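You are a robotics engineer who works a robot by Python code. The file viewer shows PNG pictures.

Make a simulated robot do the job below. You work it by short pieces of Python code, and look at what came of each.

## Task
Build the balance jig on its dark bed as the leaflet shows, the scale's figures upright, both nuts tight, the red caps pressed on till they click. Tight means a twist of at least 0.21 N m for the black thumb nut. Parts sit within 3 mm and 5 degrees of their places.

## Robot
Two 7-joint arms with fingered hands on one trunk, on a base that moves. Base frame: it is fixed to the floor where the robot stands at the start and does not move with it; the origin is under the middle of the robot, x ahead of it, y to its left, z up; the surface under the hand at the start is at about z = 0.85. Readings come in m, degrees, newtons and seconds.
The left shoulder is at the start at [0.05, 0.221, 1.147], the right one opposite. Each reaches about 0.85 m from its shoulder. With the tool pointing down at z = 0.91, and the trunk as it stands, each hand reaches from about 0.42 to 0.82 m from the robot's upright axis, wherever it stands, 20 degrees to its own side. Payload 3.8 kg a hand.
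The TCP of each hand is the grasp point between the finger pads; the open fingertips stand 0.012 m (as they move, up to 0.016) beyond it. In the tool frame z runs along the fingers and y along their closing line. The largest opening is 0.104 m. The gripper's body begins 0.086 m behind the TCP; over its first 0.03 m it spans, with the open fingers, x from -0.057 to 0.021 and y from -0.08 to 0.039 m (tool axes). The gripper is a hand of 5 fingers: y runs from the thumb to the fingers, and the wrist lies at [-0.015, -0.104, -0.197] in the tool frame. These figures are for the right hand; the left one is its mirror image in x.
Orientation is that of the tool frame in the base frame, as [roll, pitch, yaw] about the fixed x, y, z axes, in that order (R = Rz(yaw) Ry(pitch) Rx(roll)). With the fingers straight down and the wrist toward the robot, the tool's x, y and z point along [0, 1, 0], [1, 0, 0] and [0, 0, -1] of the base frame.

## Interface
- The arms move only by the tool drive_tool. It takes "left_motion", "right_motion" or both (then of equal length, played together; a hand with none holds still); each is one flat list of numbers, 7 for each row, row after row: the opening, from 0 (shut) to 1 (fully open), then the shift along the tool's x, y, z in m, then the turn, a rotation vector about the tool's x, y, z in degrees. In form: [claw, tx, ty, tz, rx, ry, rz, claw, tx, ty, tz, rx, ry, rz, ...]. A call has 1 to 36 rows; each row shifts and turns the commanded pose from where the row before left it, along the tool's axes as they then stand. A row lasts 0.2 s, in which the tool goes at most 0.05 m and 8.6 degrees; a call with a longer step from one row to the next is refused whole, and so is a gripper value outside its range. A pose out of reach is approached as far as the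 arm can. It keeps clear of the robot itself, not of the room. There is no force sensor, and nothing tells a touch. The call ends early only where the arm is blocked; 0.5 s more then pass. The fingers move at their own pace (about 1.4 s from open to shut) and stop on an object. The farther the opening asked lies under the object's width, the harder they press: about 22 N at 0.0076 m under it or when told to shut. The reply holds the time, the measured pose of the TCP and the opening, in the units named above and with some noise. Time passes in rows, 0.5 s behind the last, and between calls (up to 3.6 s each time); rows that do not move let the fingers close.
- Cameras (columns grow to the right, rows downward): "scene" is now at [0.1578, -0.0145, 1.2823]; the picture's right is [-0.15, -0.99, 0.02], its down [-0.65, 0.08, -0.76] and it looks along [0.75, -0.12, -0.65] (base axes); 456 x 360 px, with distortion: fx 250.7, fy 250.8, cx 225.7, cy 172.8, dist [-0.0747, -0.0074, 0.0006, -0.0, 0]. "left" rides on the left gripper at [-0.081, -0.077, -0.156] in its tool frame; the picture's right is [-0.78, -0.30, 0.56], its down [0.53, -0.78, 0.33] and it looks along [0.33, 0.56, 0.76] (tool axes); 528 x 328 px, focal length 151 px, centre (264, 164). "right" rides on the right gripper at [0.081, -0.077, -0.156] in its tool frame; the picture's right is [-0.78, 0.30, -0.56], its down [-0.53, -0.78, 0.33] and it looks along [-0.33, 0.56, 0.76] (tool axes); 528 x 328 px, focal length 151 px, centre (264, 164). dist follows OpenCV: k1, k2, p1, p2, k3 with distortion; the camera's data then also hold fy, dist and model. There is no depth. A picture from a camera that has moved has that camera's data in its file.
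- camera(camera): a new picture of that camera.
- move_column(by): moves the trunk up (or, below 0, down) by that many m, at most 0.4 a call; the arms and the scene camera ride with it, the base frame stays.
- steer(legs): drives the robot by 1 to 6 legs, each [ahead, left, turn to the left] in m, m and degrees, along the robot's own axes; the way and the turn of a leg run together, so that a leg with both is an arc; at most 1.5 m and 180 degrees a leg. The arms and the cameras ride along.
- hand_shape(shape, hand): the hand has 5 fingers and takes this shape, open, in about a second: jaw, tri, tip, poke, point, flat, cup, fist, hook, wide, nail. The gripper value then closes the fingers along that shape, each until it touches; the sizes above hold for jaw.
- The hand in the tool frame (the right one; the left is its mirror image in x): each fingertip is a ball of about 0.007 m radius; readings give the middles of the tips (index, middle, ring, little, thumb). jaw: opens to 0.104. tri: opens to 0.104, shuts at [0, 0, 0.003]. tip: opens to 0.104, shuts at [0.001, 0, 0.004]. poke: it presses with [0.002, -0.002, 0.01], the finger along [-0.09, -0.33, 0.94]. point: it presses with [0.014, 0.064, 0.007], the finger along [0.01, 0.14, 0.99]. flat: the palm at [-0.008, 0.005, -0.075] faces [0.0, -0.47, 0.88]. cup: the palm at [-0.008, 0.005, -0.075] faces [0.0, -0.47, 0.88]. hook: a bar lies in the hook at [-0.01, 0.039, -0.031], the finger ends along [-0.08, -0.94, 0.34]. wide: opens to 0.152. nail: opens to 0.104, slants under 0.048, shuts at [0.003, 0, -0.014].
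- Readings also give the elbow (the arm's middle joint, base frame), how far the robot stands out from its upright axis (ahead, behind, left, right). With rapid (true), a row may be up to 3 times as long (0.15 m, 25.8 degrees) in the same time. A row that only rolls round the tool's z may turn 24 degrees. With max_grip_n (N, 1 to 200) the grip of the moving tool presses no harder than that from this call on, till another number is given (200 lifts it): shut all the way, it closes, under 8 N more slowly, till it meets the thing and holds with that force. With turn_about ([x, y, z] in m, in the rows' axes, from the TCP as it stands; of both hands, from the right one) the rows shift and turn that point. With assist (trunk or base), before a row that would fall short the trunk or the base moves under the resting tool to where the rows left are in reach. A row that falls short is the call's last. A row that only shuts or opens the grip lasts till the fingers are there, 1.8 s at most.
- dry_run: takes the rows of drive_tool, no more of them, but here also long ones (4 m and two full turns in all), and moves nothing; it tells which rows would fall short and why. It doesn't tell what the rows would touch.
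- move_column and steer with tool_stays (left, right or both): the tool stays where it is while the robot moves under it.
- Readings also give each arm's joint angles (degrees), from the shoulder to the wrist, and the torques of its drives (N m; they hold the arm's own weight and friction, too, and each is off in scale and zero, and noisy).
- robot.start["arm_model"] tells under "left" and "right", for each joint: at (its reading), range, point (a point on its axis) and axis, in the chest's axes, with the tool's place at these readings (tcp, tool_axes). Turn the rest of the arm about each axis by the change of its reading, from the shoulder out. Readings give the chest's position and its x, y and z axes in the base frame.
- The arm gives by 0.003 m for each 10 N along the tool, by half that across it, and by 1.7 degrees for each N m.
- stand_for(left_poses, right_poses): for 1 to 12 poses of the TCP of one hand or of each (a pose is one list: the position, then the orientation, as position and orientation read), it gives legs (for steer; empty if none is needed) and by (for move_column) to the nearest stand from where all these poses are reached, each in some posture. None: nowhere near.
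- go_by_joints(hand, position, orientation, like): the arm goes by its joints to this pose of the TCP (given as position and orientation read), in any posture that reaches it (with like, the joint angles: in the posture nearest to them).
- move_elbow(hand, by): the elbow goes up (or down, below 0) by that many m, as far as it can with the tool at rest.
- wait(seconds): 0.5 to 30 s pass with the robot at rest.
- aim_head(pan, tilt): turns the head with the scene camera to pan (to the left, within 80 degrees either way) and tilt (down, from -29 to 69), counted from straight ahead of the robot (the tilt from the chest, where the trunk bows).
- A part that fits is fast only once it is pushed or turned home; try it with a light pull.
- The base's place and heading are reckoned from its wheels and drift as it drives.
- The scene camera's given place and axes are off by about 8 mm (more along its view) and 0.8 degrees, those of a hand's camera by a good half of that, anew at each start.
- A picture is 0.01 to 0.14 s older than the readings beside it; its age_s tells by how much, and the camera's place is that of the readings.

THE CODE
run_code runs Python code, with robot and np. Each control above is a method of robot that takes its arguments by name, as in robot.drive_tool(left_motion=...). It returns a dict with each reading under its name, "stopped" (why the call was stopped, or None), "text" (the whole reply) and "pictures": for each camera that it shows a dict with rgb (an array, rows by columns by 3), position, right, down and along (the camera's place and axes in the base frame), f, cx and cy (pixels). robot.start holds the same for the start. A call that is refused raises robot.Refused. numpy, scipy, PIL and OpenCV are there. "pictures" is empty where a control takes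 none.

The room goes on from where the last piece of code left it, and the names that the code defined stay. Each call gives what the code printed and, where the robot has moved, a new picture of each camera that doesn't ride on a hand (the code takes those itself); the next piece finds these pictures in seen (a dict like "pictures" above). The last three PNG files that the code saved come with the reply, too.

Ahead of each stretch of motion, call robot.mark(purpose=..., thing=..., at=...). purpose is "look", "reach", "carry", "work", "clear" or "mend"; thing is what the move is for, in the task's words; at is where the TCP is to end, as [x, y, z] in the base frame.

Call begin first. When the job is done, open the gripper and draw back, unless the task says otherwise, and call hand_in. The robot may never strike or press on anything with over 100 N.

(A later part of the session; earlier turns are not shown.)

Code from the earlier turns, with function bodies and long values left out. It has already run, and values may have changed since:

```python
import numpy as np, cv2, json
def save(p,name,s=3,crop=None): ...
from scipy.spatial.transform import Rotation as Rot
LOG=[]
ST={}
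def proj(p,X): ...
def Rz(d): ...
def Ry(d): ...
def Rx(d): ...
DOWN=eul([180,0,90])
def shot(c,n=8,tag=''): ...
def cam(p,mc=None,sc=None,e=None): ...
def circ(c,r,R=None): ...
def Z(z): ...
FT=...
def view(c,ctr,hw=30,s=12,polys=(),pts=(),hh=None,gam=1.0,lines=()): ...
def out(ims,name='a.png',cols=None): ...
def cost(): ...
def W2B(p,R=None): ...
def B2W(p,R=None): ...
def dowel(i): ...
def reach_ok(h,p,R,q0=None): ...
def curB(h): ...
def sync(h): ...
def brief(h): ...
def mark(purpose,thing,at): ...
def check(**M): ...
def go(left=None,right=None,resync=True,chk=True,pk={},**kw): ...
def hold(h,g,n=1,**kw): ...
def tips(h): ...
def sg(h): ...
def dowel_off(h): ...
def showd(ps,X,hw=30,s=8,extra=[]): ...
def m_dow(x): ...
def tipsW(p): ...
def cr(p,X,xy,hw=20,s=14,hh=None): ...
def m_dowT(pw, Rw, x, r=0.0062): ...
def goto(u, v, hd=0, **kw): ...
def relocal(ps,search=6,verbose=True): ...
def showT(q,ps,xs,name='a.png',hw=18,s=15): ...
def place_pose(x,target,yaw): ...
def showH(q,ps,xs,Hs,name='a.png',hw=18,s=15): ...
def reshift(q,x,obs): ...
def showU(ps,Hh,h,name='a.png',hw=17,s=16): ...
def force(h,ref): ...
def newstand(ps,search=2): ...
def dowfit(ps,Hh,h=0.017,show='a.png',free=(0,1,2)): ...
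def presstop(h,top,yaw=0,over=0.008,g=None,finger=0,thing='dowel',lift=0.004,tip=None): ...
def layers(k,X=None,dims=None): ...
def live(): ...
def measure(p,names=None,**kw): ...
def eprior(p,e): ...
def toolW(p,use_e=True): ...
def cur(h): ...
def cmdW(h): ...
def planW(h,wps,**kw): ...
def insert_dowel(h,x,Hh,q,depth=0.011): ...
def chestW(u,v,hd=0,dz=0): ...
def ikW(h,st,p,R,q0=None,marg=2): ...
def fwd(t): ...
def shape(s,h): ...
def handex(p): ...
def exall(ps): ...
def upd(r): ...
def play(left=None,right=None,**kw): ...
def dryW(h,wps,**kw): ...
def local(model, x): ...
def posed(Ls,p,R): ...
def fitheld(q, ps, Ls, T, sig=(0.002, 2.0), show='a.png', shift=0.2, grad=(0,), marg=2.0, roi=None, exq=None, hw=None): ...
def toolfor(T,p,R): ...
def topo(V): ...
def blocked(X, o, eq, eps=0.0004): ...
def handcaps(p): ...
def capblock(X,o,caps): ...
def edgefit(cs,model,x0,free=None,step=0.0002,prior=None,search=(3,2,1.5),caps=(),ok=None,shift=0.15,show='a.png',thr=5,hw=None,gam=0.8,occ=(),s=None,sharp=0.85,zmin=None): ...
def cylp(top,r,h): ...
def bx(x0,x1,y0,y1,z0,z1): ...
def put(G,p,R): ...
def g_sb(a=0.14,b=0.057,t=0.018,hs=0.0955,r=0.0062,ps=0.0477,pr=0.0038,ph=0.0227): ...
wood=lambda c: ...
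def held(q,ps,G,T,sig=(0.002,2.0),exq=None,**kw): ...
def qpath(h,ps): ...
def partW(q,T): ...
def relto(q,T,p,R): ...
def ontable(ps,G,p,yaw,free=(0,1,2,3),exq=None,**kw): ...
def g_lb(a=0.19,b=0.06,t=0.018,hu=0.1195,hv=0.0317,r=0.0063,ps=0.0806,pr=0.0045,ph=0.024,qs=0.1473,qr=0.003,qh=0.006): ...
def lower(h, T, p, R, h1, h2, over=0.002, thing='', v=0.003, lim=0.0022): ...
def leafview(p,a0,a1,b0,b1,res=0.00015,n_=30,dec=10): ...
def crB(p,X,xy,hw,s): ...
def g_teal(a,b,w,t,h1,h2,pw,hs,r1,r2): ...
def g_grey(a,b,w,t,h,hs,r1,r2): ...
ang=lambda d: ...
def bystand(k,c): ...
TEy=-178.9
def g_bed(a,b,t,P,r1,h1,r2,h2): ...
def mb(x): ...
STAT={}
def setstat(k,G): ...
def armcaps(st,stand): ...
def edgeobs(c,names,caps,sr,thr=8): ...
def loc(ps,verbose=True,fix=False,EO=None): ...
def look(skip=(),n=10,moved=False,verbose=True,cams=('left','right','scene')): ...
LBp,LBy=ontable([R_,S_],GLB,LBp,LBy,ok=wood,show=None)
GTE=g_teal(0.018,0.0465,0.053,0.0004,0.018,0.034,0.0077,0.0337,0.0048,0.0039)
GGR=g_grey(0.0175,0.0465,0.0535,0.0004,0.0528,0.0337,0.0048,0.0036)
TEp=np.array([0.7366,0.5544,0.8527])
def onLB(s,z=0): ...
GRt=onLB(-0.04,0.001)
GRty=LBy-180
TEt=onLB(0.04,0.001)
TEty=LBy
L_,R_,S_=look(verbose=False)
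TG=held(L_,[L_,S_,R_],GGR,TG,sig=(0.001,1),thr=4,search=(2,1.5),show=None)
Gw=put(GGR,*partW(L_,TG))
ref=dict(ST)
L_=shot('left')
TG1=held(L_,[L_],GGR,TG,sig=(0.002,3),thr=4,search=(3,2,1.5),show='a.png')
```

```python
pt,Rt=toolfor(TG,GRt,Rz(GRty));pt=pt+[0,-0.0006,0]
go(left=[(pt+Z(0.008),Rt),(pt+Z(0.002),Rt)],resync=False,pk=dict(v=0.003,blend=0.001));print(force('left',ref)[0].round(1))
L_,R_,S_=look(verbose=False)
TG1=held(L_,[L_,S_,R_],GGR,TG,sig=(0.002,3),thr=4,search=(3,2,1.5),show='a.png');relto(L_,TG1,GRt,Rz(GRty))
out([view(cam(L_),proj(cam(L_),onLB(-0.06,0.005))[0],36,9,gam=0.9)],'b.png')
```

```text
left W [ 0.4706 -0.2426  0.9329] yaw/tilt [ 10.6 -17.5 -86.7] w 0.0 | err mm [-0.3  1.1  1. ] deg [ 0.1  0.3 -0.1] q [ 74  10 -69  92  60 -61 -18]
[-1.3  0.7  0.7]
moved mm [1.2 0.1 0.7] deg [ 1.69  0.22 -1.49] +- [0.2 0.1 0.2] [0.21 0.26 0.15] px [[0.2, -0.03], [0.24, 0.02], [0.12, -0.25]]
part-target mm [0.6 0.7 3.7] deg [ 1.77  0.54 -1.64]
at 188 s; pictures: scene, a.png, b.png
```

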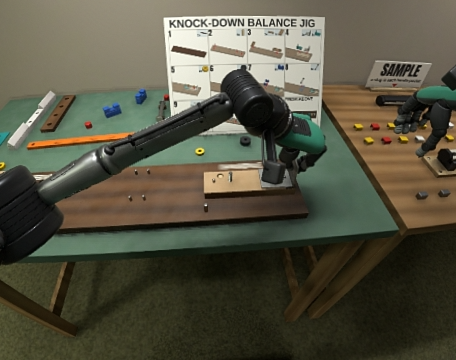

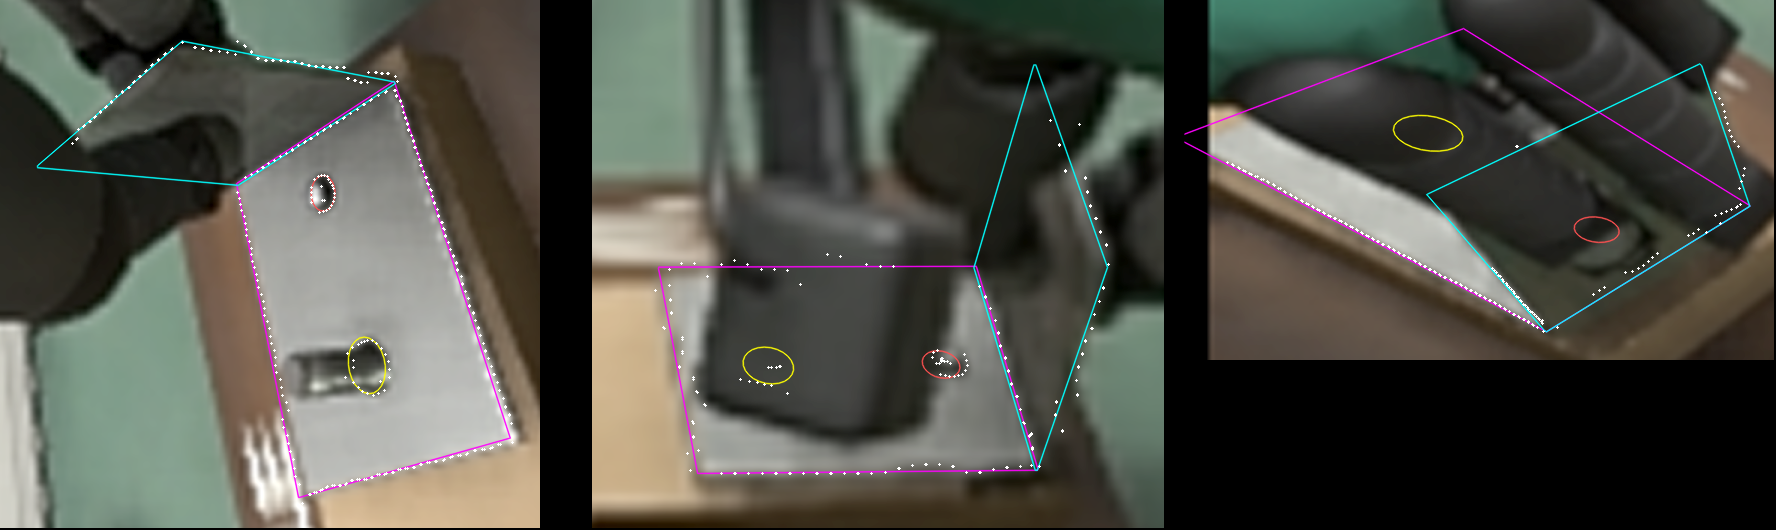

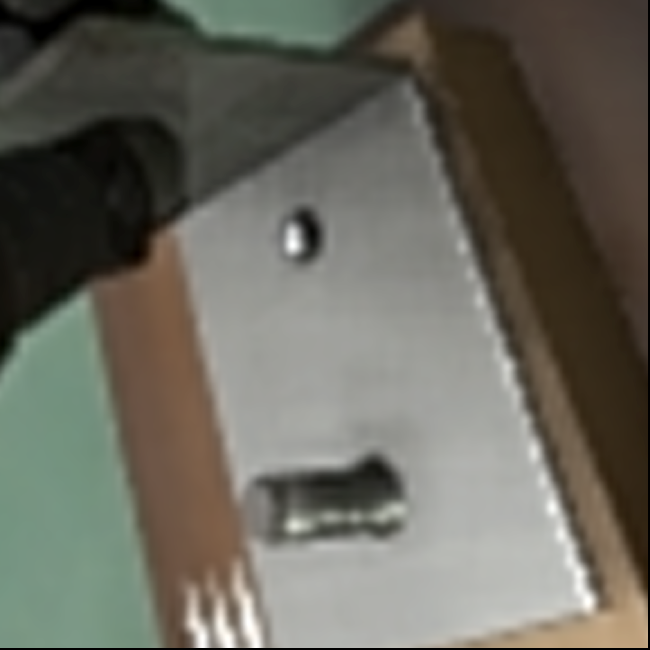

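```python
import inspect
print(pt,Rt); print(GRt,GRty,TG)
brief('left');brief('right')
```

```text
[ 0.4709 -0.2438  0.9299] [[ 0.9484  0.0329  0.3155]
 [ 0.0577 -0.9959 -0.0698]
 [ 0.3119  0.0844 -0.9464]]
[ 0.4743 -0.1948  0.8947] -90.39534989702666 (array([-0.005 , -0.051 ,  0.0309]), array([[-0.0643,  0.9479,  0.3119],
       [ 0.9956,  0.0397,  0.0844],
       [ 0.0676,  0.316 , -0.9464]]))
left W [ 0.4704 -0.2426  0.9329] yaw/tilt [ 10.6 -17.5 -86.7] w 0.0 | err mm [-0.3  1.1  1. ] deg [ 0.1  0.3 -0.1] q [ 74  10 -69  92  60 -61 -18]
right W [ 0.4595 -0.4591  1.0004] yaw/tilt [ 0.2  0.1 -0.6] w 0.0503 | err mm [0.2 0.3 0.9] deg [ 0.1  0.  -0. ] q [  91   94  -75  118 -102   64 -152]
at 188 s; pictures: none, as the robot has not moved
```

```python
ref=dict(ST)
mark('work','grey bracket',pt)
go(left=[(pt-Z(0.003),Rt)],resync=False,pk=dict(v=0.003))
print(force('left',ref)[0].round(1));brief('left')
L_,R_,S_=look()
TG2=held(L_,[L_,R_,S_],GGR,TG,show=False) if 'GGR' in globals() else None
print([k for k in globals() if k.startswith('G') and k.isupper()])
if TG2 is not None: relto(L_,TG2,GRt,Rz(GRty))
ims=[]
for p in (L_,R_,S_):
    c=cam(p);uv=proj(c,np.array([GRt+np.array([0,-0.02,0.01])]))[0];ims.append(view(c,uv,hw=45,s=6,gam=0.8))
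out(ims)
```

```text
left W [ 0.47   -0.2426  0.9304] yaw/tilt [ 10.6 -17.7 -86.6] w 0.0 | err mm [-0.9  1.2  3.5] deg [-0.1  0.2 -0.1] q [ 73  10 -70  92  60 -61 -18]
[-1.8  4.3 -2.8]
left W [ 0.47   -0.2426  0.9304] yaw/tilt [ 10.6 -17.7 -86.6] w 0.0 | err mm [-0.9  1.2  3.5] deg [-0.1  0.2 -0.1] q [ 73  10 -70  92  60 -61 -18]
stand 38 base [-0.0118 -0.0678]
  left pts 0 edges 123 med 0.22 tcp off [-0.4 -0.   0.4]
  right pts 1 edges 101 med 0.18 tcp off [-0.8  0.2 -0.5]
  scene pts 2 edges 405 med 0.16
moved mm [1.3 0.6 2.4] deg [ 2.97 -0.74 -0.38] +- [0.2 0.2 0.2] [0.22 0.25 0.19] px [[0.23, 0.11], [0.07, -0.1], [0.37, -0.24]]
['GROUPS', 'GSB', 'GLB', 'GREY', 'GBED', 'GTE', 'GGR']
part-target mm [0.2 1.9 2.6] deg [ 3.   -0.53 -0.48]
at 189 s; pictures: scene, a.png
```

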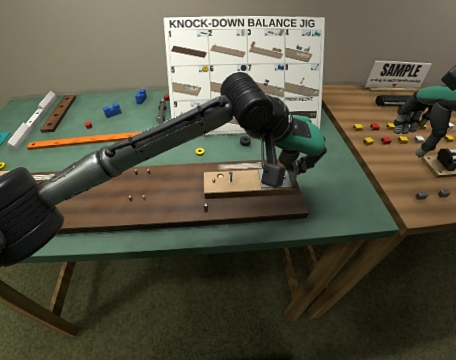

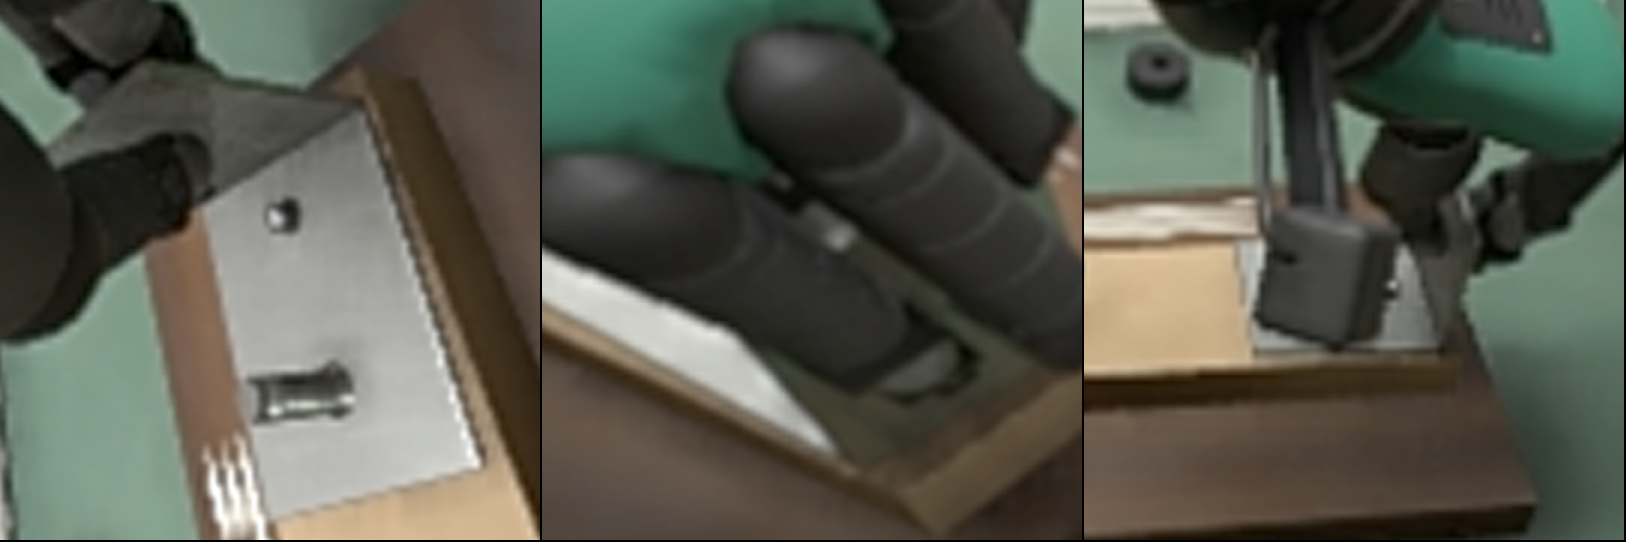

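```python
p,R=cur('left')
mark('clear','grey bracket',p+Z(0.08))
sync('left');hold('left',0.25,3)
R2=Rz(-80)@DOWN
go(left=[(p+Z(0.035),R,0.25),(p+np.array([0,0.02,0.09]),None,0.3)],pk=dict(v=0.025,blend=0.02))
L_,R_,S_=look()
GRp2,GRy2=ontable([L_,R_,S_],GGR,GRt,GRty,show=False)
ims=[]
for q in (L_,R_,S_):
    c=cam(q);uv=proj(c,np.array([GRt+np.array([0,-0.02,0.01])]))[0];ims.append(view(c,uv,hw=45,s=6,gam=0.8))
out(ims)
```

```text
left W [ 0.4708 -0.2421  0.9269] yaw/tilt [ 10.7 -17.4 -86.6] w 0.0269 | err mm [ 0.9 -0.2 -3.2] deg [ 0.2  0.1 -0. ] q [ 73  10 -70  92  60 -61 -18]
left W [ 0.4698 -0.2209  1.0186] yaw/tilt [ 10.6 -17.5 -86.5] w 0.03 | err mm [-0.1  1.  -1.4] deg [0.  0.1 0.1] q [ 80  11 -62  95  67 -70 -17]
stand 39 base [-0.012  -0.0678]
  left pts 0 edges 205 med 0.21 tcp off [-0.3 -0.6  0.8]
  right pts 1 edges 139 med 0.12 tcp off [-0.8  0.3 -0.5]
  scene pts 3 edges 399 med 0.15
pos [ 0.4761 -0.1935  0.8946] yaw -92.56 moved mm [ 1.8  1.3 -0.1] -2.16 +- [0.1 0.1 0.2] px [[0.16, 0.37], [0.01, 0.15], [0.42, -0.21]]
at 192 s; pictures: scene, a.png
```

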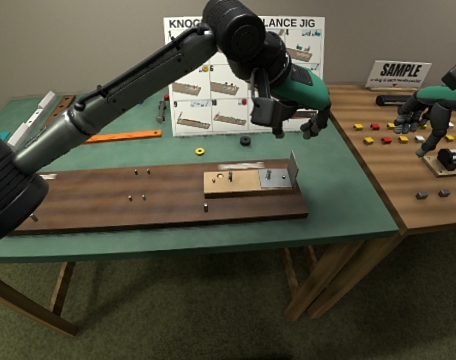

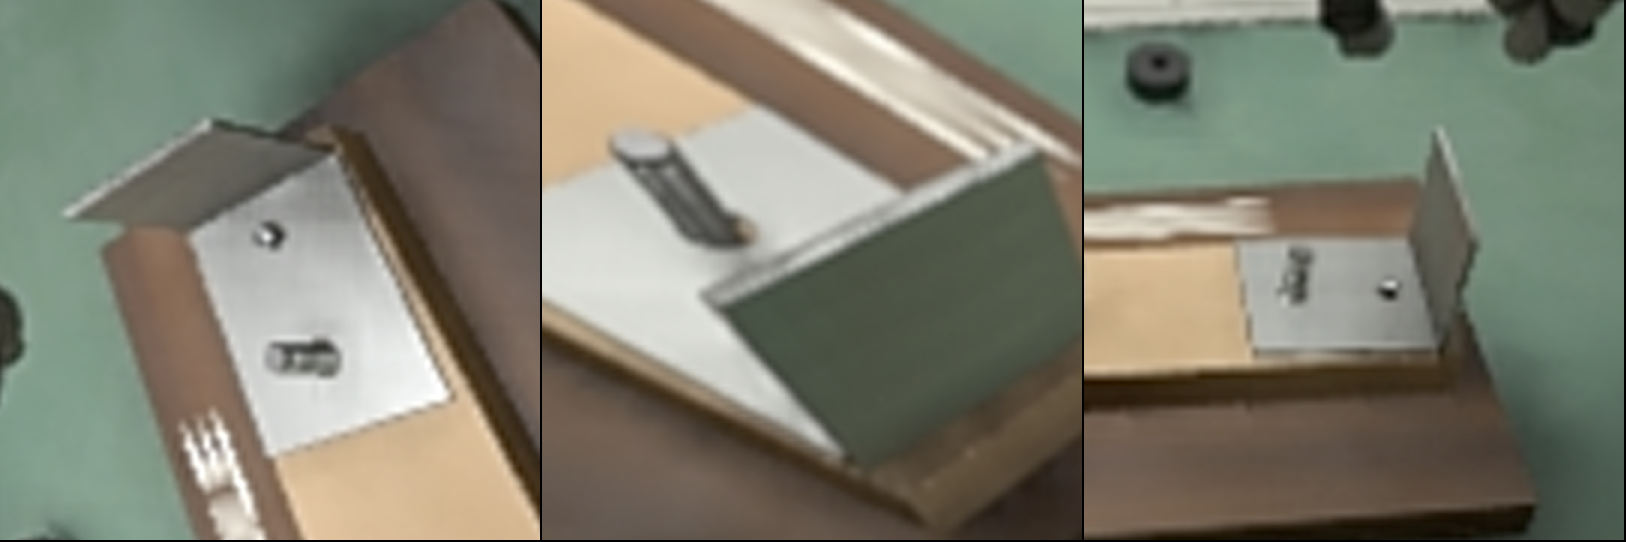

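```python
for P in GTE[0]: print(P.min(0),P.max(0))
for c,n in GTE[1]: print(c.mean(0),np.ptp(c,axis=0))
print(TEp,TEy,TEt,TEty)
print({k:(v[0].round(4).tolist(),v[1]) for k,v in FT.items()})
```

```text
[-0.018  -0.0265  0.    ] [0.0465 0.0265 0.0004]
[ 0.0461 -0.0265  0.    ] [0.0465 0.0265 0.018 ]
[ 0.0461 -0.0265  0.    ] [ 0.0465 -0.0188  0.034 ]
[0.0461 0.0188 0.    ] [0.0465 0.0265 0.034 ]
[-0.      0.      0.0004] [0.0097 0.0097 0.    ]
[ 0.0337 -0.      0.0004] [0.0078 0.0078 0.    ]
[0.7366 0.5544 0.8527] -178.9 [ 0.4748 -0.1148  0.8947] 89.60465010297334
{'hFL': ([0.5202, 0.3936, 0.8731], 'gone'), 'hNL': ([0.4245, 0.3932, 0.8731], 'gone'), 'hFR': ([0.4909, -0.0954, 0.8731], 'gone'), 'hNR': ([0.4598, -0.2151, 0.8731], 'gone'), 'yel1': ([0.5995, 0.4685, 0.859], 'ring'), 'yel2': ([0.6139, -0.0503, 0.8589], 'ring'), 'red1': ([0.7545, 0.2768, 0.8634], 'cyl'), 'red2': ([0.7346, 0.6133, 0.8635], 'cyl'), 'red3': ([0.8927, 0.0588, 0.8635], 'cyl'), 'nut1': ([0.3802, 0.5367, 0.8677], 'ring'), 'nut2': ([0.6417, -0.1718, 0.8676], 'ring'), 'barL': ([0.6755, 0.4095, 0.8608], 'hole'), 'barR': ([0.6973, 0.0714, 0.8607], 'hole'), 'sb1': ([0.8116, 0.5686, 0.8708], 'gone'), 'sb2': ([0.9066, 0.5673, 0.8709], 'gone'), 'lb2': ([0.618, 0.5576, 0.8709], 'gone'), 'lb1': ([0.4984, 0.5895, 0.8709], 'gone'), 'bm1': ([0.7837, 0.4732, 0.8649], 'gone'), 'bm2': ([0.8315, 0.4732, 0.8649], 'gone'), 'lf_y': ([0.7707, -0.074, 1.0047], 'leaf'), 'lf_k': ([0.7773, -0.1763, 1.0014], 'leaf'), 'lf_r': ([0.7268, -0.1753, 0.9292], 'leaf'), 'lf_b': ([0.7738, -0.2775, 1.0038], 'leaf'), 'lf_10': ([0.7274, -0.0946, 0.9292], 'leaf'), 'lf_9': ([0.7269, 0.0087, 0.9291], 'leaf'), 'lf_5': ([0.7717, 0.01, 1.0053], 'leaf'), 'lf_6': ([0.7705, -0.0913, 1.005], 'leaf'), 'lf_1': ([0.8148, 0.0106, 1.0811], 'leaf'), 'lf_t':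 ([0.7104, -0.37, 0.8923], 'leaf'), 'lf_n': ([0.7499, -0.1362, 0.969], 'leaf'), 'dFL': ([0.5202, 0.3936, 0.8901], 'gone'), 'dFR': ([0.4909, -0.0954, 0.8901], 'gone'), 'dNL': ([0.4245, 0.3932, 0.8901], 'gone'), 'dNR': ([0.4598, -0.2151, 0.8901], 'gone'), 'rk1': ([0.7663, 0.4006, 0.8612], 'gone'), 'rk2': ([0.8161, 0.4009, 0.8612], 'gone'), 'rk3': ([0.866, 0.4011, 0.8612], 'gone'), 'rk4': ([0.9158, 0.4014, 0.8612], 'gone')}
at 192 s; pictures: none, as the robot has not moved
```

```python
for h in('left','right'): print(h,np.round(robot.start['arm_model'][h]['range']).astype(int).tolist())
setstat('grey',put(GGR,GRp2,Rz(GRy2)))
wallp=lambda p,y:np.array(p)+Rz(y)@np.array([0.0463,0,0])
SL=onLB(0.04);SR=onLB(-0.04);print(SL,SR)
qL=ST['left_joint angles'];qR=ST['right_joint angles']
for st in[(0.02,0.06),(0.035,0.09),(0.05,0.1)]:
    print(st)
    w=wallp(TEp,TEy)
    print(' teal pick',ikW('left',st,[w[0],w[1],0.868],Rz(1)@DOWN,[-40,-10,0,60,0,0,0] if False else None))
    w=wallp(TEt,TEty)
    print(' teal place',ikW('left',st,[w[0],w[1],0.910],Rz(-90)@DOWN),ikW('left',st,[w[0],w[1],0.96],Rz(-90)@DOWN))
    for y in(0,-40): print(' yel1',y,ikW('left',st,[0.6,0.468,0.86],Rz(y)@DOWN))
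    for y in(0,-40,40): print(' nut1',y,ikW('left',st,[0.38,0.537,0.86],Rz(y)@DOWN))
    for y in(0,-45,-90,-120): print(' Lstud',y,ikW('left',st,[*SL[:2],0.91],Rz(y)@DOWN))
    for y in(-60,0,45): print(' Rstud',y,ikW('right',st,[*SR[:2],0.91],Rz(y)@DOWN))
    print(' yel2',ikW('right',st,[0.614,-0.05,0.86],Rz(0)@DOWN),' nut2',ikW('right',st,[0.642,-0.172,0.86],Rz(0)@DOWN))
```

```text
left [[-66, 170], [-23, 147], [-147, 147], [2, 144], [-164, 164], [-115, 115], [-172, 172]]
right [[-66, 170], [-23, 147], [-147, 147], [2, 144], [-164, 164], [-115, 115], [-172, 172]]
[ 0.4748 -0.1148  0.8937] [ 0.4743 -0.1948  0.8937]
(0.02, 0.06)
 teal pick ([70, 48, -45, 46, 67, -56, -11], np.float64(0.1))
 teal place ([72, 12, -65, 88, 78, -72, -24], np.float64(0.0)) ([77, 11, -62, 88, 80, -77, -22], np.float64(0.0))
 yel1 0 ([51, 69, -46, 91, 63, -54, 20], np.float64(0.1))
 yel1 -40 ([57, 62, -44, 72, 95, -63, -44], np.float64(0.0))
 nut1 0 ([38, 121, -65, 123, 87, -14, 16], np.float64(0.1))
 nut1 -40 ([56, 111, -74, 106, 137, -42, -69], np.float64(0.1))
 nut1 40 ([41, 116, -63, 131, 43, -47, 91], np.float64(0.0))
 Lstud 0 ([69, -8, -71, 88, 20, -103, 75], np.float64(0.0))
 Lstud -45 ([71, 5, -70, 95, 42, -77, 35], np.float64(0.0))
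 Lstud -90 ([74, 4, -67, 80, 76, -71, -23], np.float64(0.0))
 Lstud -120 ([79, -5, -66, 61, 93, -83, -61], np.float64(0.0))
 Rstud -60 ([83, 59, -81, 124, -130, 111, -62], np.float64(0.0))
 Rstud 0 ([84, 81, -83, 132, -127, 65, -121], np.float64(0.0))
 Rstud 45 ([143, 77, -145, 126, -99, 40, -170], np.float64(37.7))
 yel2 ([83, 39, -85, 96, -135, 68, -115], np.float64(0.2))  nut2 ([83, 52, -84, 91, -127, 57, -131], np.float64(0.1))
(0.035, 0.09)
 teal pick ([65, 53, -45, 60, 65, -57, -1], np.float64(0.1))
 teal place ([72, 8, -67, 87, 75, -71, -21], np.float64(0.0)) ([77, 7, -64, 87, 78, -76, -18], np.float64(0.0))
 yel1 0 ([50, 70, -46, 98, 59, -55, 27], np.float64(0.0))
 yel1 -40 ([54, 65, -45, 81, 94, -60, -37], np.float64(0.1))
 nut1 0 ([42, 123, -69, 130, 69, -16, 33], np.float64(0.2))
 nut1 -40 ([57, 114, -76, 114, 134, -38, -66], np.float64(0.1))
 nut1 40 ([41, 117, -63, 138, 40, -51, 97], np.float64(0.0))
 Lstud 0 ([69, -14, -73, 84, 19, -103, 77], np.float64(0.0))
 Lstud -45 ([72, 0, -72, 92, 40, -78, 38], np.float64(0.0))
 Lstud -90 ([74, 0, -68, 79, 74, -70, -20], np.float64(0.0))
 Lstud -120 ([79, -9, -67, 58, 92, -81, -59], np.float64(0.0))
 Rstud -60 ([83, 66, -81, 128, -130, 108, -64], np.float64(0.1))
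 Rstud 0 ([84, 89, -83, 134, -125, 61, -125], np.float64(0.1))
 Rstud 45 ([144, 83, -145, 128, -103, 45, -170], np.float64(53.1))
 yel2 ([82, 46, -85, 102, -135, 67, -116], np.float64(0.0))  nut2 ([82, 57, -84, 95, -125, 56, -133], np.float64(0.0))
(0.05, 0.1)
 teal pick ([61, 56, -45, 67, 65, -57, 4], np.float64(0.0))
 teal place ([72, 7, -67, 89, 74, -71, -18], np.float64(0.0)) ([77, 6, -64, 89, 77, -76, -16], np.float64(0.0))
 yel1 0 ([48, 72, -46, 102, 58, -55, 30], np.float64(0.0))
 yel1 -40 ([51, 68, -45, 86, 94, -58, -34], np.float64(0.0))
 nut1 0 ([44, 125, -72, 133, 64, -16, 37], np.float64(0.2))
 nut1 -40 ([58, 117, -78, 118, 133, -36, -65], np.float64(0.0))
 nut1 40 ([42, 119, -65, 141, 38, -51, 100], np.float64(0.0))
 Lstud 0 ([69, -15, -74, 84, 19, -105, 78], np.float64(0.0))
 Lstud -45 ([71, -2, -73, 93, 39, -79, 40], np.float64(0.0))
 Lstud -90 ([74, -1, -69, 80, 72, -70, -18], np.float64(0.0))
 Lstud -120 ([78, -9, -68, 61, 91, -80, -56], np.float64(0.1))
 Rstud -60 ([83, 70, -82, 131, -130, 108, -64], np.float64(0.1))
 Rstud 0 ([83, 93, -83, 137, -125, 59, -126], np.float64(0.1))
 Rstud 45 ([-2, 121, -11, 131, -97, 14, -170], np.float64(50.7))
 yel2 ([82, 49, -85, 106, -135, 67, -115], np.float64(0.0))  nut2 ([82, 61, -84, 98, -125, 55, -132], np.float64(0.0))
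at 192 s; pictures: none, as the robot has not moved
```

```python
w=wallp(TEp,TEy);hov=np.array([w[0],w[1],0.925])
mark('reach','teal bracket',hov)
goto(0.028,0.06)
L_,R_,S_=look(moved=True)
brief('left');brief('right')
p,R=cur('left');Rp=Rz(TEy+180)@DOWN
wps=[(np.array([0.60,0.33,1.0]),Rz(-25)@DOWN,0.3),(hov+np.array([-0.01,-0.02,0.04]),Rp),(hov,Rp,0.25)]
sync('left');ps=planW('left',wps,v=0.045,blend=0.08);Q=qpath('left',ps);print(Q[::3].round());print(check(left=ps))
```

```text
base T [0.0292 0.0609 0.    ] hd -20.6 stopped None dt 2.0
stand 40 base [0.0274 0.0592]
  left pts 3 edges 419 med 0.17 tcp off [-0.5 -0.3  0.3]
  right pts 2 edges 339 med 0.23 tcp off [-1.   0.2 -0.7]
  scene pts 4 edges 638 med 0.17
left W [ 0.5089 -0.0957  1.0198] yaw/tilt [ 10.5 -17.5 -86.6] w 0.03 | err mm [-0.   0.  -0.2] deg [-0.   0.1  0.1] q [ 80  11 -62  95  67 -70 -17]
right W [ 0.499  -0.3318  1.0008] yaw/tilt [ 0.1  0.  -0.5] w 0.0503 | err mm [0.9 1.1 1.5] deg [ 0.1 -0.1  0.2] q [  91   94  -75  118 -102   64 -152]
n 17 min [ 67.  15. -61.  52.  66. -74. -15.   0.] max [ 79.  60. -43. 109.  73. -62.   5.   0.]
[[ 79.  15. -61.  98.  67. -70. -15.   0.]
 [ 74.  33. -55. 108.  67. -73.  -4.   0.]
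 [ 70.  49. -48. 109.  70. -74.   2.   0.]
 [ 67.  59. -44. 100.  73. -74.   5.   0.]
 [ 68.  60. -43.  82.  70. -71.   3.   0.]
 [ 73.  53. -44.  56.  66. -64.  -5.   0.]]
True
at 194 s; pictures: scene
```

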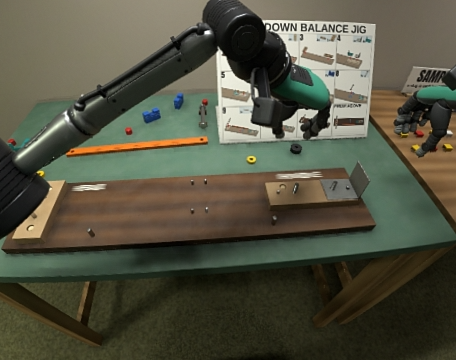

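```python
play(left=ps)
L_,R_,S_=look()
teal=lambda c:(c[:,2]>c[:,0]*1.3)&(c[:,1]>c[:,0]*1.3)&(c[:,2]>c[:,1]*0.85)
TEp2,TEy2=ontable([L_],GTE,TEp,TEy,free=(0,1,3),show='a.png')
print(tips('left'))
save(L_,'b.png',2)
```

```text
left W [0.6891 0.5534 0.9241] yaw/tilt [0.1 0.3 1.1] w 0.0259 | err mm [-1.2 -0.1 -0.9] deg [ 0.1  0.3 -0. ] q [ 72  51 -42  52  65 -63  -8]
stand 41 base [0.0274 0.0594]
  left pts 3 edges 126 med 0.42 tcp off [-0.1 -0.3 -0. ]
  right pts 2 edges 344 med 0.21 tcp off [-0.6  0.9 -0.1]
  scene pts 6 edges 862 med 0.17
pos [0.7339 0.5544 0.8527] yaw -177.85 moved mm [-2.7 -0.   0. ] 1.05 +- [  0.3   0.3 272.4] px [[-0.02, 0.0]]
[[-0.0096  0.0189  0.0041]
 [ 0.0088  0.0193  0.0037]
 [ 0.0253 -0.0069 -0.0553]
 [ 0.0354 -0.0079 -0.0618]
 [-0.0002 -0.0205  0.0034]]
at 198 s; pictures: scene, a.png, b.png
```

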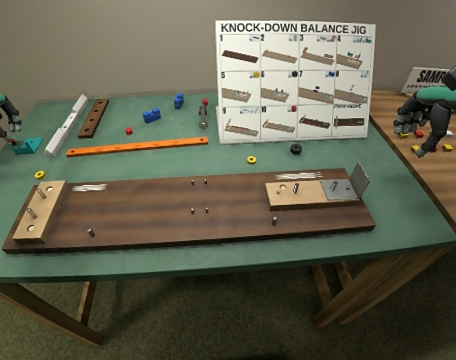

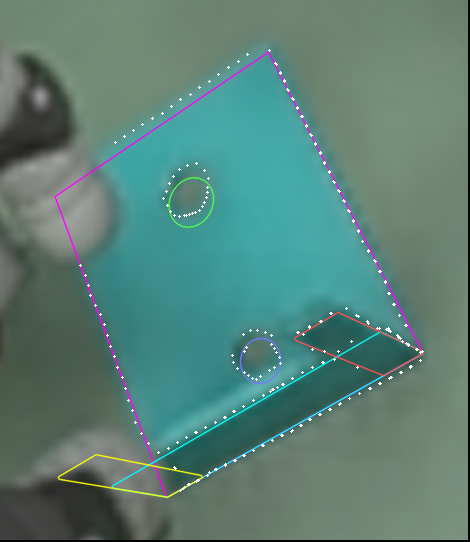

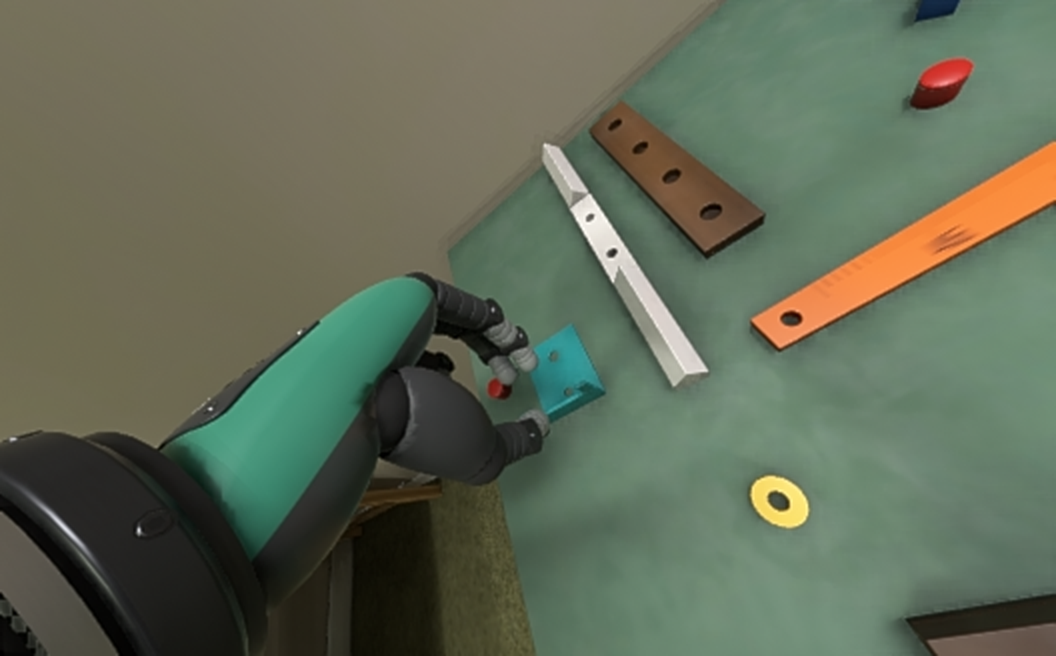

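```python
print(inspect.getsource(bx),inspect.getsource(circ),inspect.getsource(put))
def box(lo,hi): return np.array([[x,y,z] for x in(lo[0],hi[0]) for y in(lo[1],hi[1]) for z in(lo[2],hi[2])],float)
def ring(c,r,n=16): a=np.linspace(0,2*np.pi,n,endpoint=False);return np.array(c)+r*np.c_[np.cos(a),np.sin(a),0*a]
UP=np.array([0,0,1.])
def teG(x):  # x0,x1,t,hw,hwall,hpost,wpost,xpin
    x0,x1,t,hw,h1,h2,wp,xp=x
    return ([box([x0,-hw,0],[x1,hw,t]),box([x1-t,-hw,0],[x1,hw,h1]),box([x1-t,-hw,0],[x1,-hw+wp,h2]),box([x1-t,hw-wp,0],[x1,hw,h2])],[(ring([0,0,t],0.0048),UP),(ring([xp,0,t],0.0039),UP)])
cands=[p for p in LOG if p['cam']!='right']
sel=[]
for p in cands:
    c=cam(p);d=TEp-c['position'];z=d@c['along']
    if z>0.03:
        uv=proj(c,TEp[None])[0]
        if 10<uv[0]<c['rgb'].shape[1]-10 and 10<uv[1]<c['rgb'].shape[0]-10 and c['f']/z>500: sel.append((p['stand'],p['cam'],round(c['f']/z),uv.round()))
print(sel)
x0=np.r_[TEp[:2],0.8515,TEy,-0.018,0.0478,0.0025,0.0265,0.019,0.035,0.0077,0.0337]
x,sd=edgefit([cam(L_)],lambda x:put(teG(x[4:]),x[:3],Rz(x[3])),x0,free=[0,1,3,4,5,7,8,11],step=np.r_[[2e-4]*3,.15,[2e-4]*8],caps=handcaps(L_),search=(2,1.5,1),prior=[(i,x0[i],0.001) for i in(4,5,7,8,11)])
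print(x.round(4),sd.round(4))
```

```text
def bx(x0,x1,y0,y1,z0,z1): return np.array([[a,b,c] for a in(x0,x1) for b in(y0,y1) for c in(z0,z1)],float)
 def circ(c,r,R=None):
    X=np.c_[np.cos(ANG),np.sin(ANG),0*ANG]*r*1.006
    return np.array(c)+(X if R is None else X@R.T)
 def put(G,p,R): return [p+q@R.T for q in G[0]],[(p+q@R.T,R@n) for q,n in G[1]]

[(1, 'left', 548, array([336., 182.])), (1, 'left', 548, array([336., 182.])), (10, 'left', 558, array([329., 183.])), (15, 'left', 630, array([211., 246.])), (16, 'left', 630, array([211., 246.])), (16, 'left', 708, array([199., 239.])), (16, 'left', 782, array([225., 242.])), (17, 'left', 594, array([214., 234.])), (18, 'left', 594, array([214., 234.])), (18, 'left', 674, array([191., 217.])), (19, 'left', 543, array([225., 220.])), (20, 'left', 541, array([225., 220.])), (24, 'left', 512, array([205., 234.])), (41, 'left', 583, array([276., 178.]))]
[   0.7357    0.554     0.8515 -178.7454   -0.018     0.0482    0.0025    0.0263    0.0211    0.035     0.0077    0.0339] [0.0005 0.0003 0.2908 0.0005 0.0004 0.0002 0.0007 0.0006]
at 198 s; pictures: a.png
```

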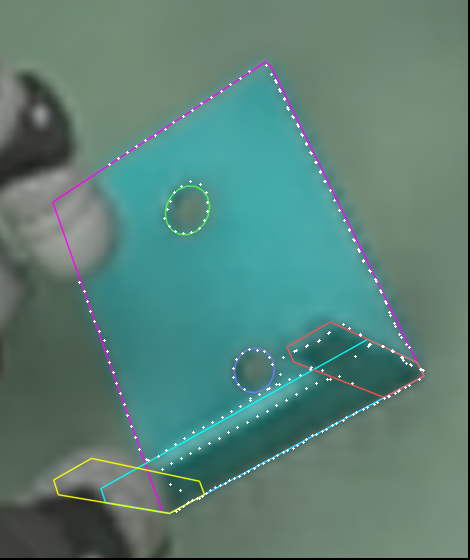

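```python
GTE2=teG([-0.018,0.0482,0.0025,0.0263,0.020,0.035,0.0077,0.0338]);TEp2=x[:3].copy();TEy2=x[3]
w=TEp2+Rz(TEy2)@np.array([0.047,0,0]);Rp=Rz(TEy2+180)@DOWN
pg=np.array([w[0]+0.0005,w[1]+0.0003,0.8675]);mark('reach','teal bracket',pg)
go(left=[(pg+Z(0.03),Rp,0.22),(pg,Rp,0.2)],pk=dict(v=0.014,blend=0.01))
hold('left',0.0,3,max_grip_n=16);print(tips('left'))
L_,R_,S_=look(verbose=False)
pw,Rw=toolW(L_);TT=(Rw.T@(TEp2-pw),Rw.T@Rz(TEy2));TT=held(L_,[L_],GTE2,TT,search=(2,1.5,1))
```

```text
left W [0.6902 0.5546 0.8688] yaw/tilt [ 0.  -0.4  1.3] w 0.0192 | err mm [1.  1.3 1.3] deg [ 0.  -0.4  0. ] q [ 66  49 -42  50  66 -56 -10]
left W [0.6901 0.5548 0.8692] yaw/tilt [ 0.  -0.4  1.3] w 0.0 | err mm [0.9 1.5 1.7] deg [ 0.  -0.4  0. ] q [ 66  49 -42  50  66 -56 -10]
[[-0.009   0.0043  0.0051]
 [ 0.0079  0.0046  0.0038]
 [ 0.0253 -0.0075 -0.0631]
 [ 0.0361 -0.0056 -0.0677]
 [ 0.0001 -0.0087  0.0029]]
moved mm [-2.4 -2.   1.5] deg [ 0.96  1.73 -2.43] +- [0.5 0.4 0.9] [0.81 0.36 0.3 ] px [[0.01, -0.0]]
at 202 s; pictures: scene, a.png
```

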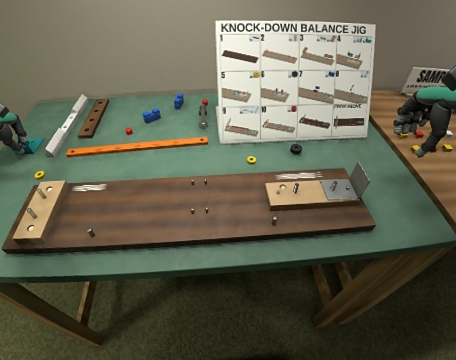

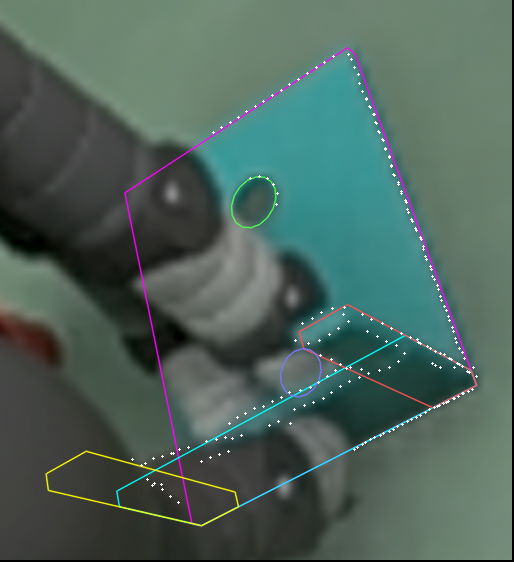

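```python
TEt2=np.r_[SL[:2],LBp[2]]
pt,Rt=toolfor(TT,TEt2,Rz(TEty));print(pt,np.degrees(Rot.from_matrix(Rt@DOWN.T).as_rotvec()))
Rt=Rz(-88)@DOWN
p,R=cur('left');mark('carry','teal bracket',pt)
wps=[(p+Z(0.07),R),(np.array([0.60,0.38,0.985]),Rz(-30)@DOWN),(pt+np.array([0,0.03,0.075]),Rt),(pt+Z(0.037),Rt)]
sync('left');ps=planW('left',wps,v=0.04,blend=0.04);Q=qpath('left',ps)
if check(left=ps): play(left=ps)
L_,R_,S_=look()
TT=held(L_,[L_,R_,S_],GTE2,TT,search=(3,2,1.2),sig=(0.003,3));relto(L_,TT,TEt2,Rz(TEty))
```

```text
[ 0.4758 -0.071   0.9079] [ -2.3597  -0.878  -87.8965]
n 21 min [ 62.  12. -61.  51.  65. -81. -19.   0.] max [ 74.  62. -38. 106.  81. -59.  -7.   0.]
left W [ 0.4757 -0.0718  0.9465] yaw/tilt [ -0.1   0.  -87.8] w 0.0 | err mm [-0.1 -0.8  1.6] deg [-0.   0.1  0.2] q [ 74  12 -63  91  77 -76 -19]
stand 43 base [0.0276 0.0592]
  left pts 0 edges 292 med 0.19 tcp off [-0.1 -0.5  0.6]
  right pts 2 edges 320 med 0.26 tcp off [-0.7  1.1 -0.1]
  scene pts 2 edges 555 med 0.19
moved mm [-1.   0.8 -5.2] deg [ 5.41 -4.11 -1.86] +- [0.1 0.3 0.3] [0.38 0.57 0.22] px [[0.15, 0.08], [0.05, -0.06], [0.13, -0.03]]
part-target mm [-0.6  1.5 33.1] deg [ 7.44 -5.03 -1.89]
at 206 s; pictures: scene, a.png
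```

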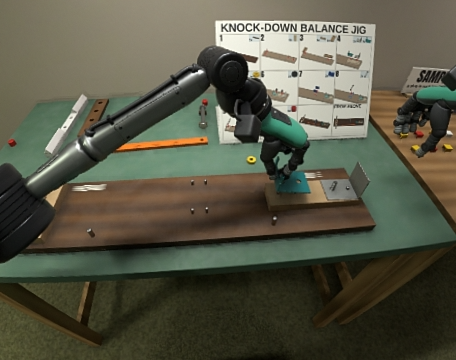

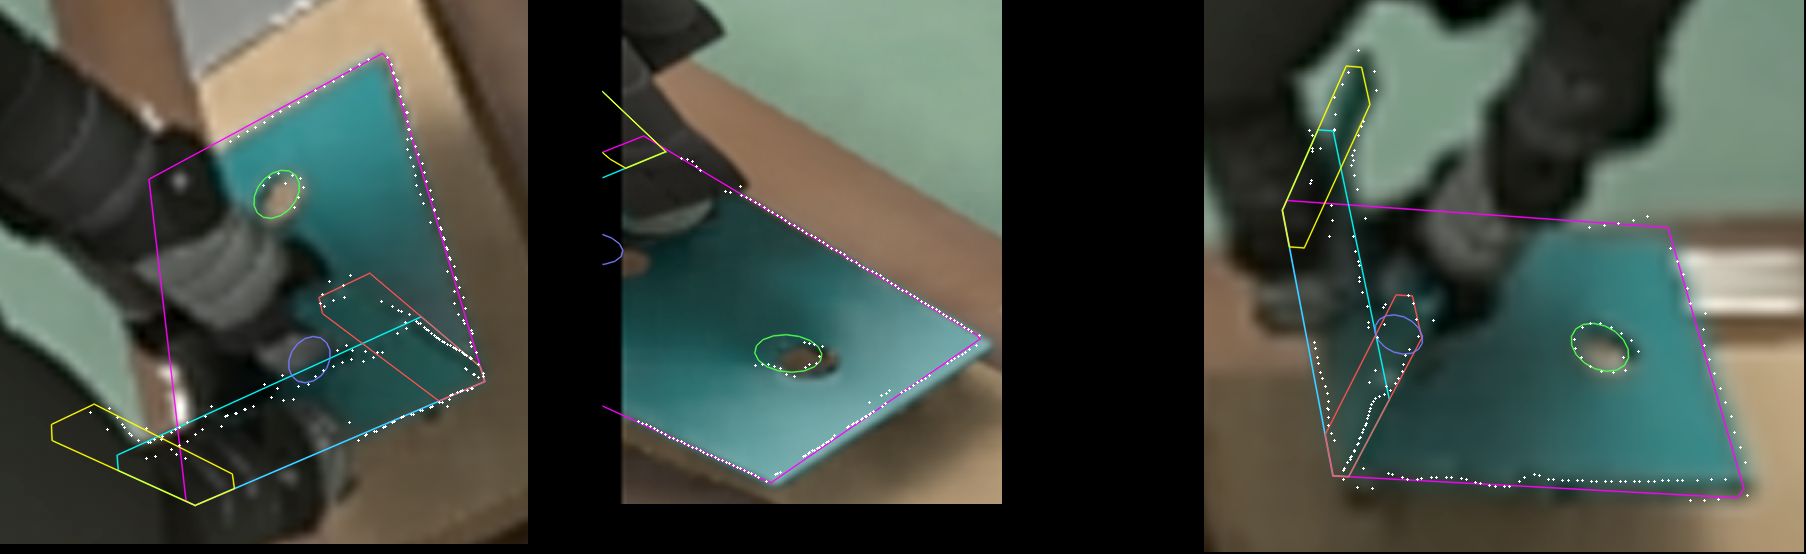

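```python
pw,Rw=toolW(L_);a,A=partW(L_,TT)
a2=a+np.array([0,-0.001,-0.0025]);A2=Rx(2)@A
T2=(Rw.T@(a2-pw),Rw.T@A2)
T2=held(L_,[L_,R_,S_],GTE2,T2,search=(2,1.5,1,0.8),sig=(0.003,4),thr=3);relto(L_,T2,TEt2,Rz(TEty))
```

```text
moved mm [ 0.2 -0.3  0.7] deg [-1.08 -0.11 -0.49] +- [0.1 0.2 0.3] [0.42 0.57 0.24] px [[0.05, 0.06], [0.03, 0.01], [0.05, -0.07]]
part-target mm [-0.4  0.1 31.3] deg [ 8.34 -5.17 -2.41]
at 206 s; pictures: a.png
```

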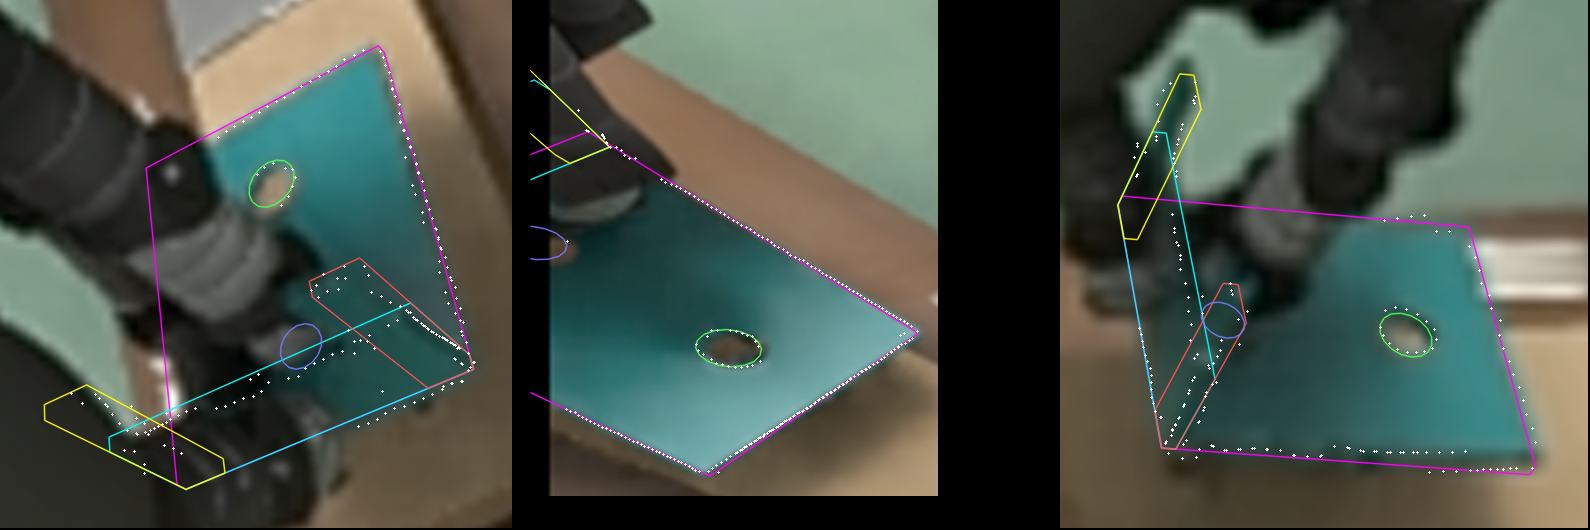

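```python
a,A=partW(L_,T2);res=[]
ims=[]
for i,(dx,dy) in enumerate([(-4,0),(-4,3),(-7,3)]):
    A2=Ry(dy)@Rx(dx)@A;T3=(Rw.T@(a-pw),Rw.T@A2)
    T3=held(L_,[L_,R_,S_],GTE2,T3,search=(1.5,1,0.8),sig=(0.003,4),thr=3,show='abc'[i]+'.png');relto(L_,T3,TEt2,Rz(TEty));res.append(T3)
```

```text
moved mm [ 0.1 -0.5 -0.1] deg [ 0.47 -0.94 -0.72] +- [0.1 0.2 0.3] [0.41 0.62 0.22] px [[0.03, 0.06], [0.02, 0.02], [0.03, -0.05]]
part-target mm [-0.3 -0.4 31.2] deg [ 4.8  -6.2  -2.94]
moved mm [ 0.   0.  -0.2] deg [ 1.61 -1.58 -0.64] +- [0.1 0.2 0.3] [0.51 0.62 0.21] px [[0.09, 0.04], [0.04, -0.02], [0.04, -0.07]]
part-target mm [-0.4  0.1 31.1] deg [ 5.91 -3.82 -2.95]
moved mm [ 0.  -0.2 -0.1] deg [ 3.84 -1.67 -0.83] +- [0.1 0.2 0.3] [0.54 0.61 0.21] px [[0.1, 0.04], [0.04, -0.04], [0.05, -0.06]]
part-target mm [-0.4 -0.  31.2] deg [ 5.15 -3.91 -3.02]
at 206 s; pictures: a.png, b.png, c.png
```

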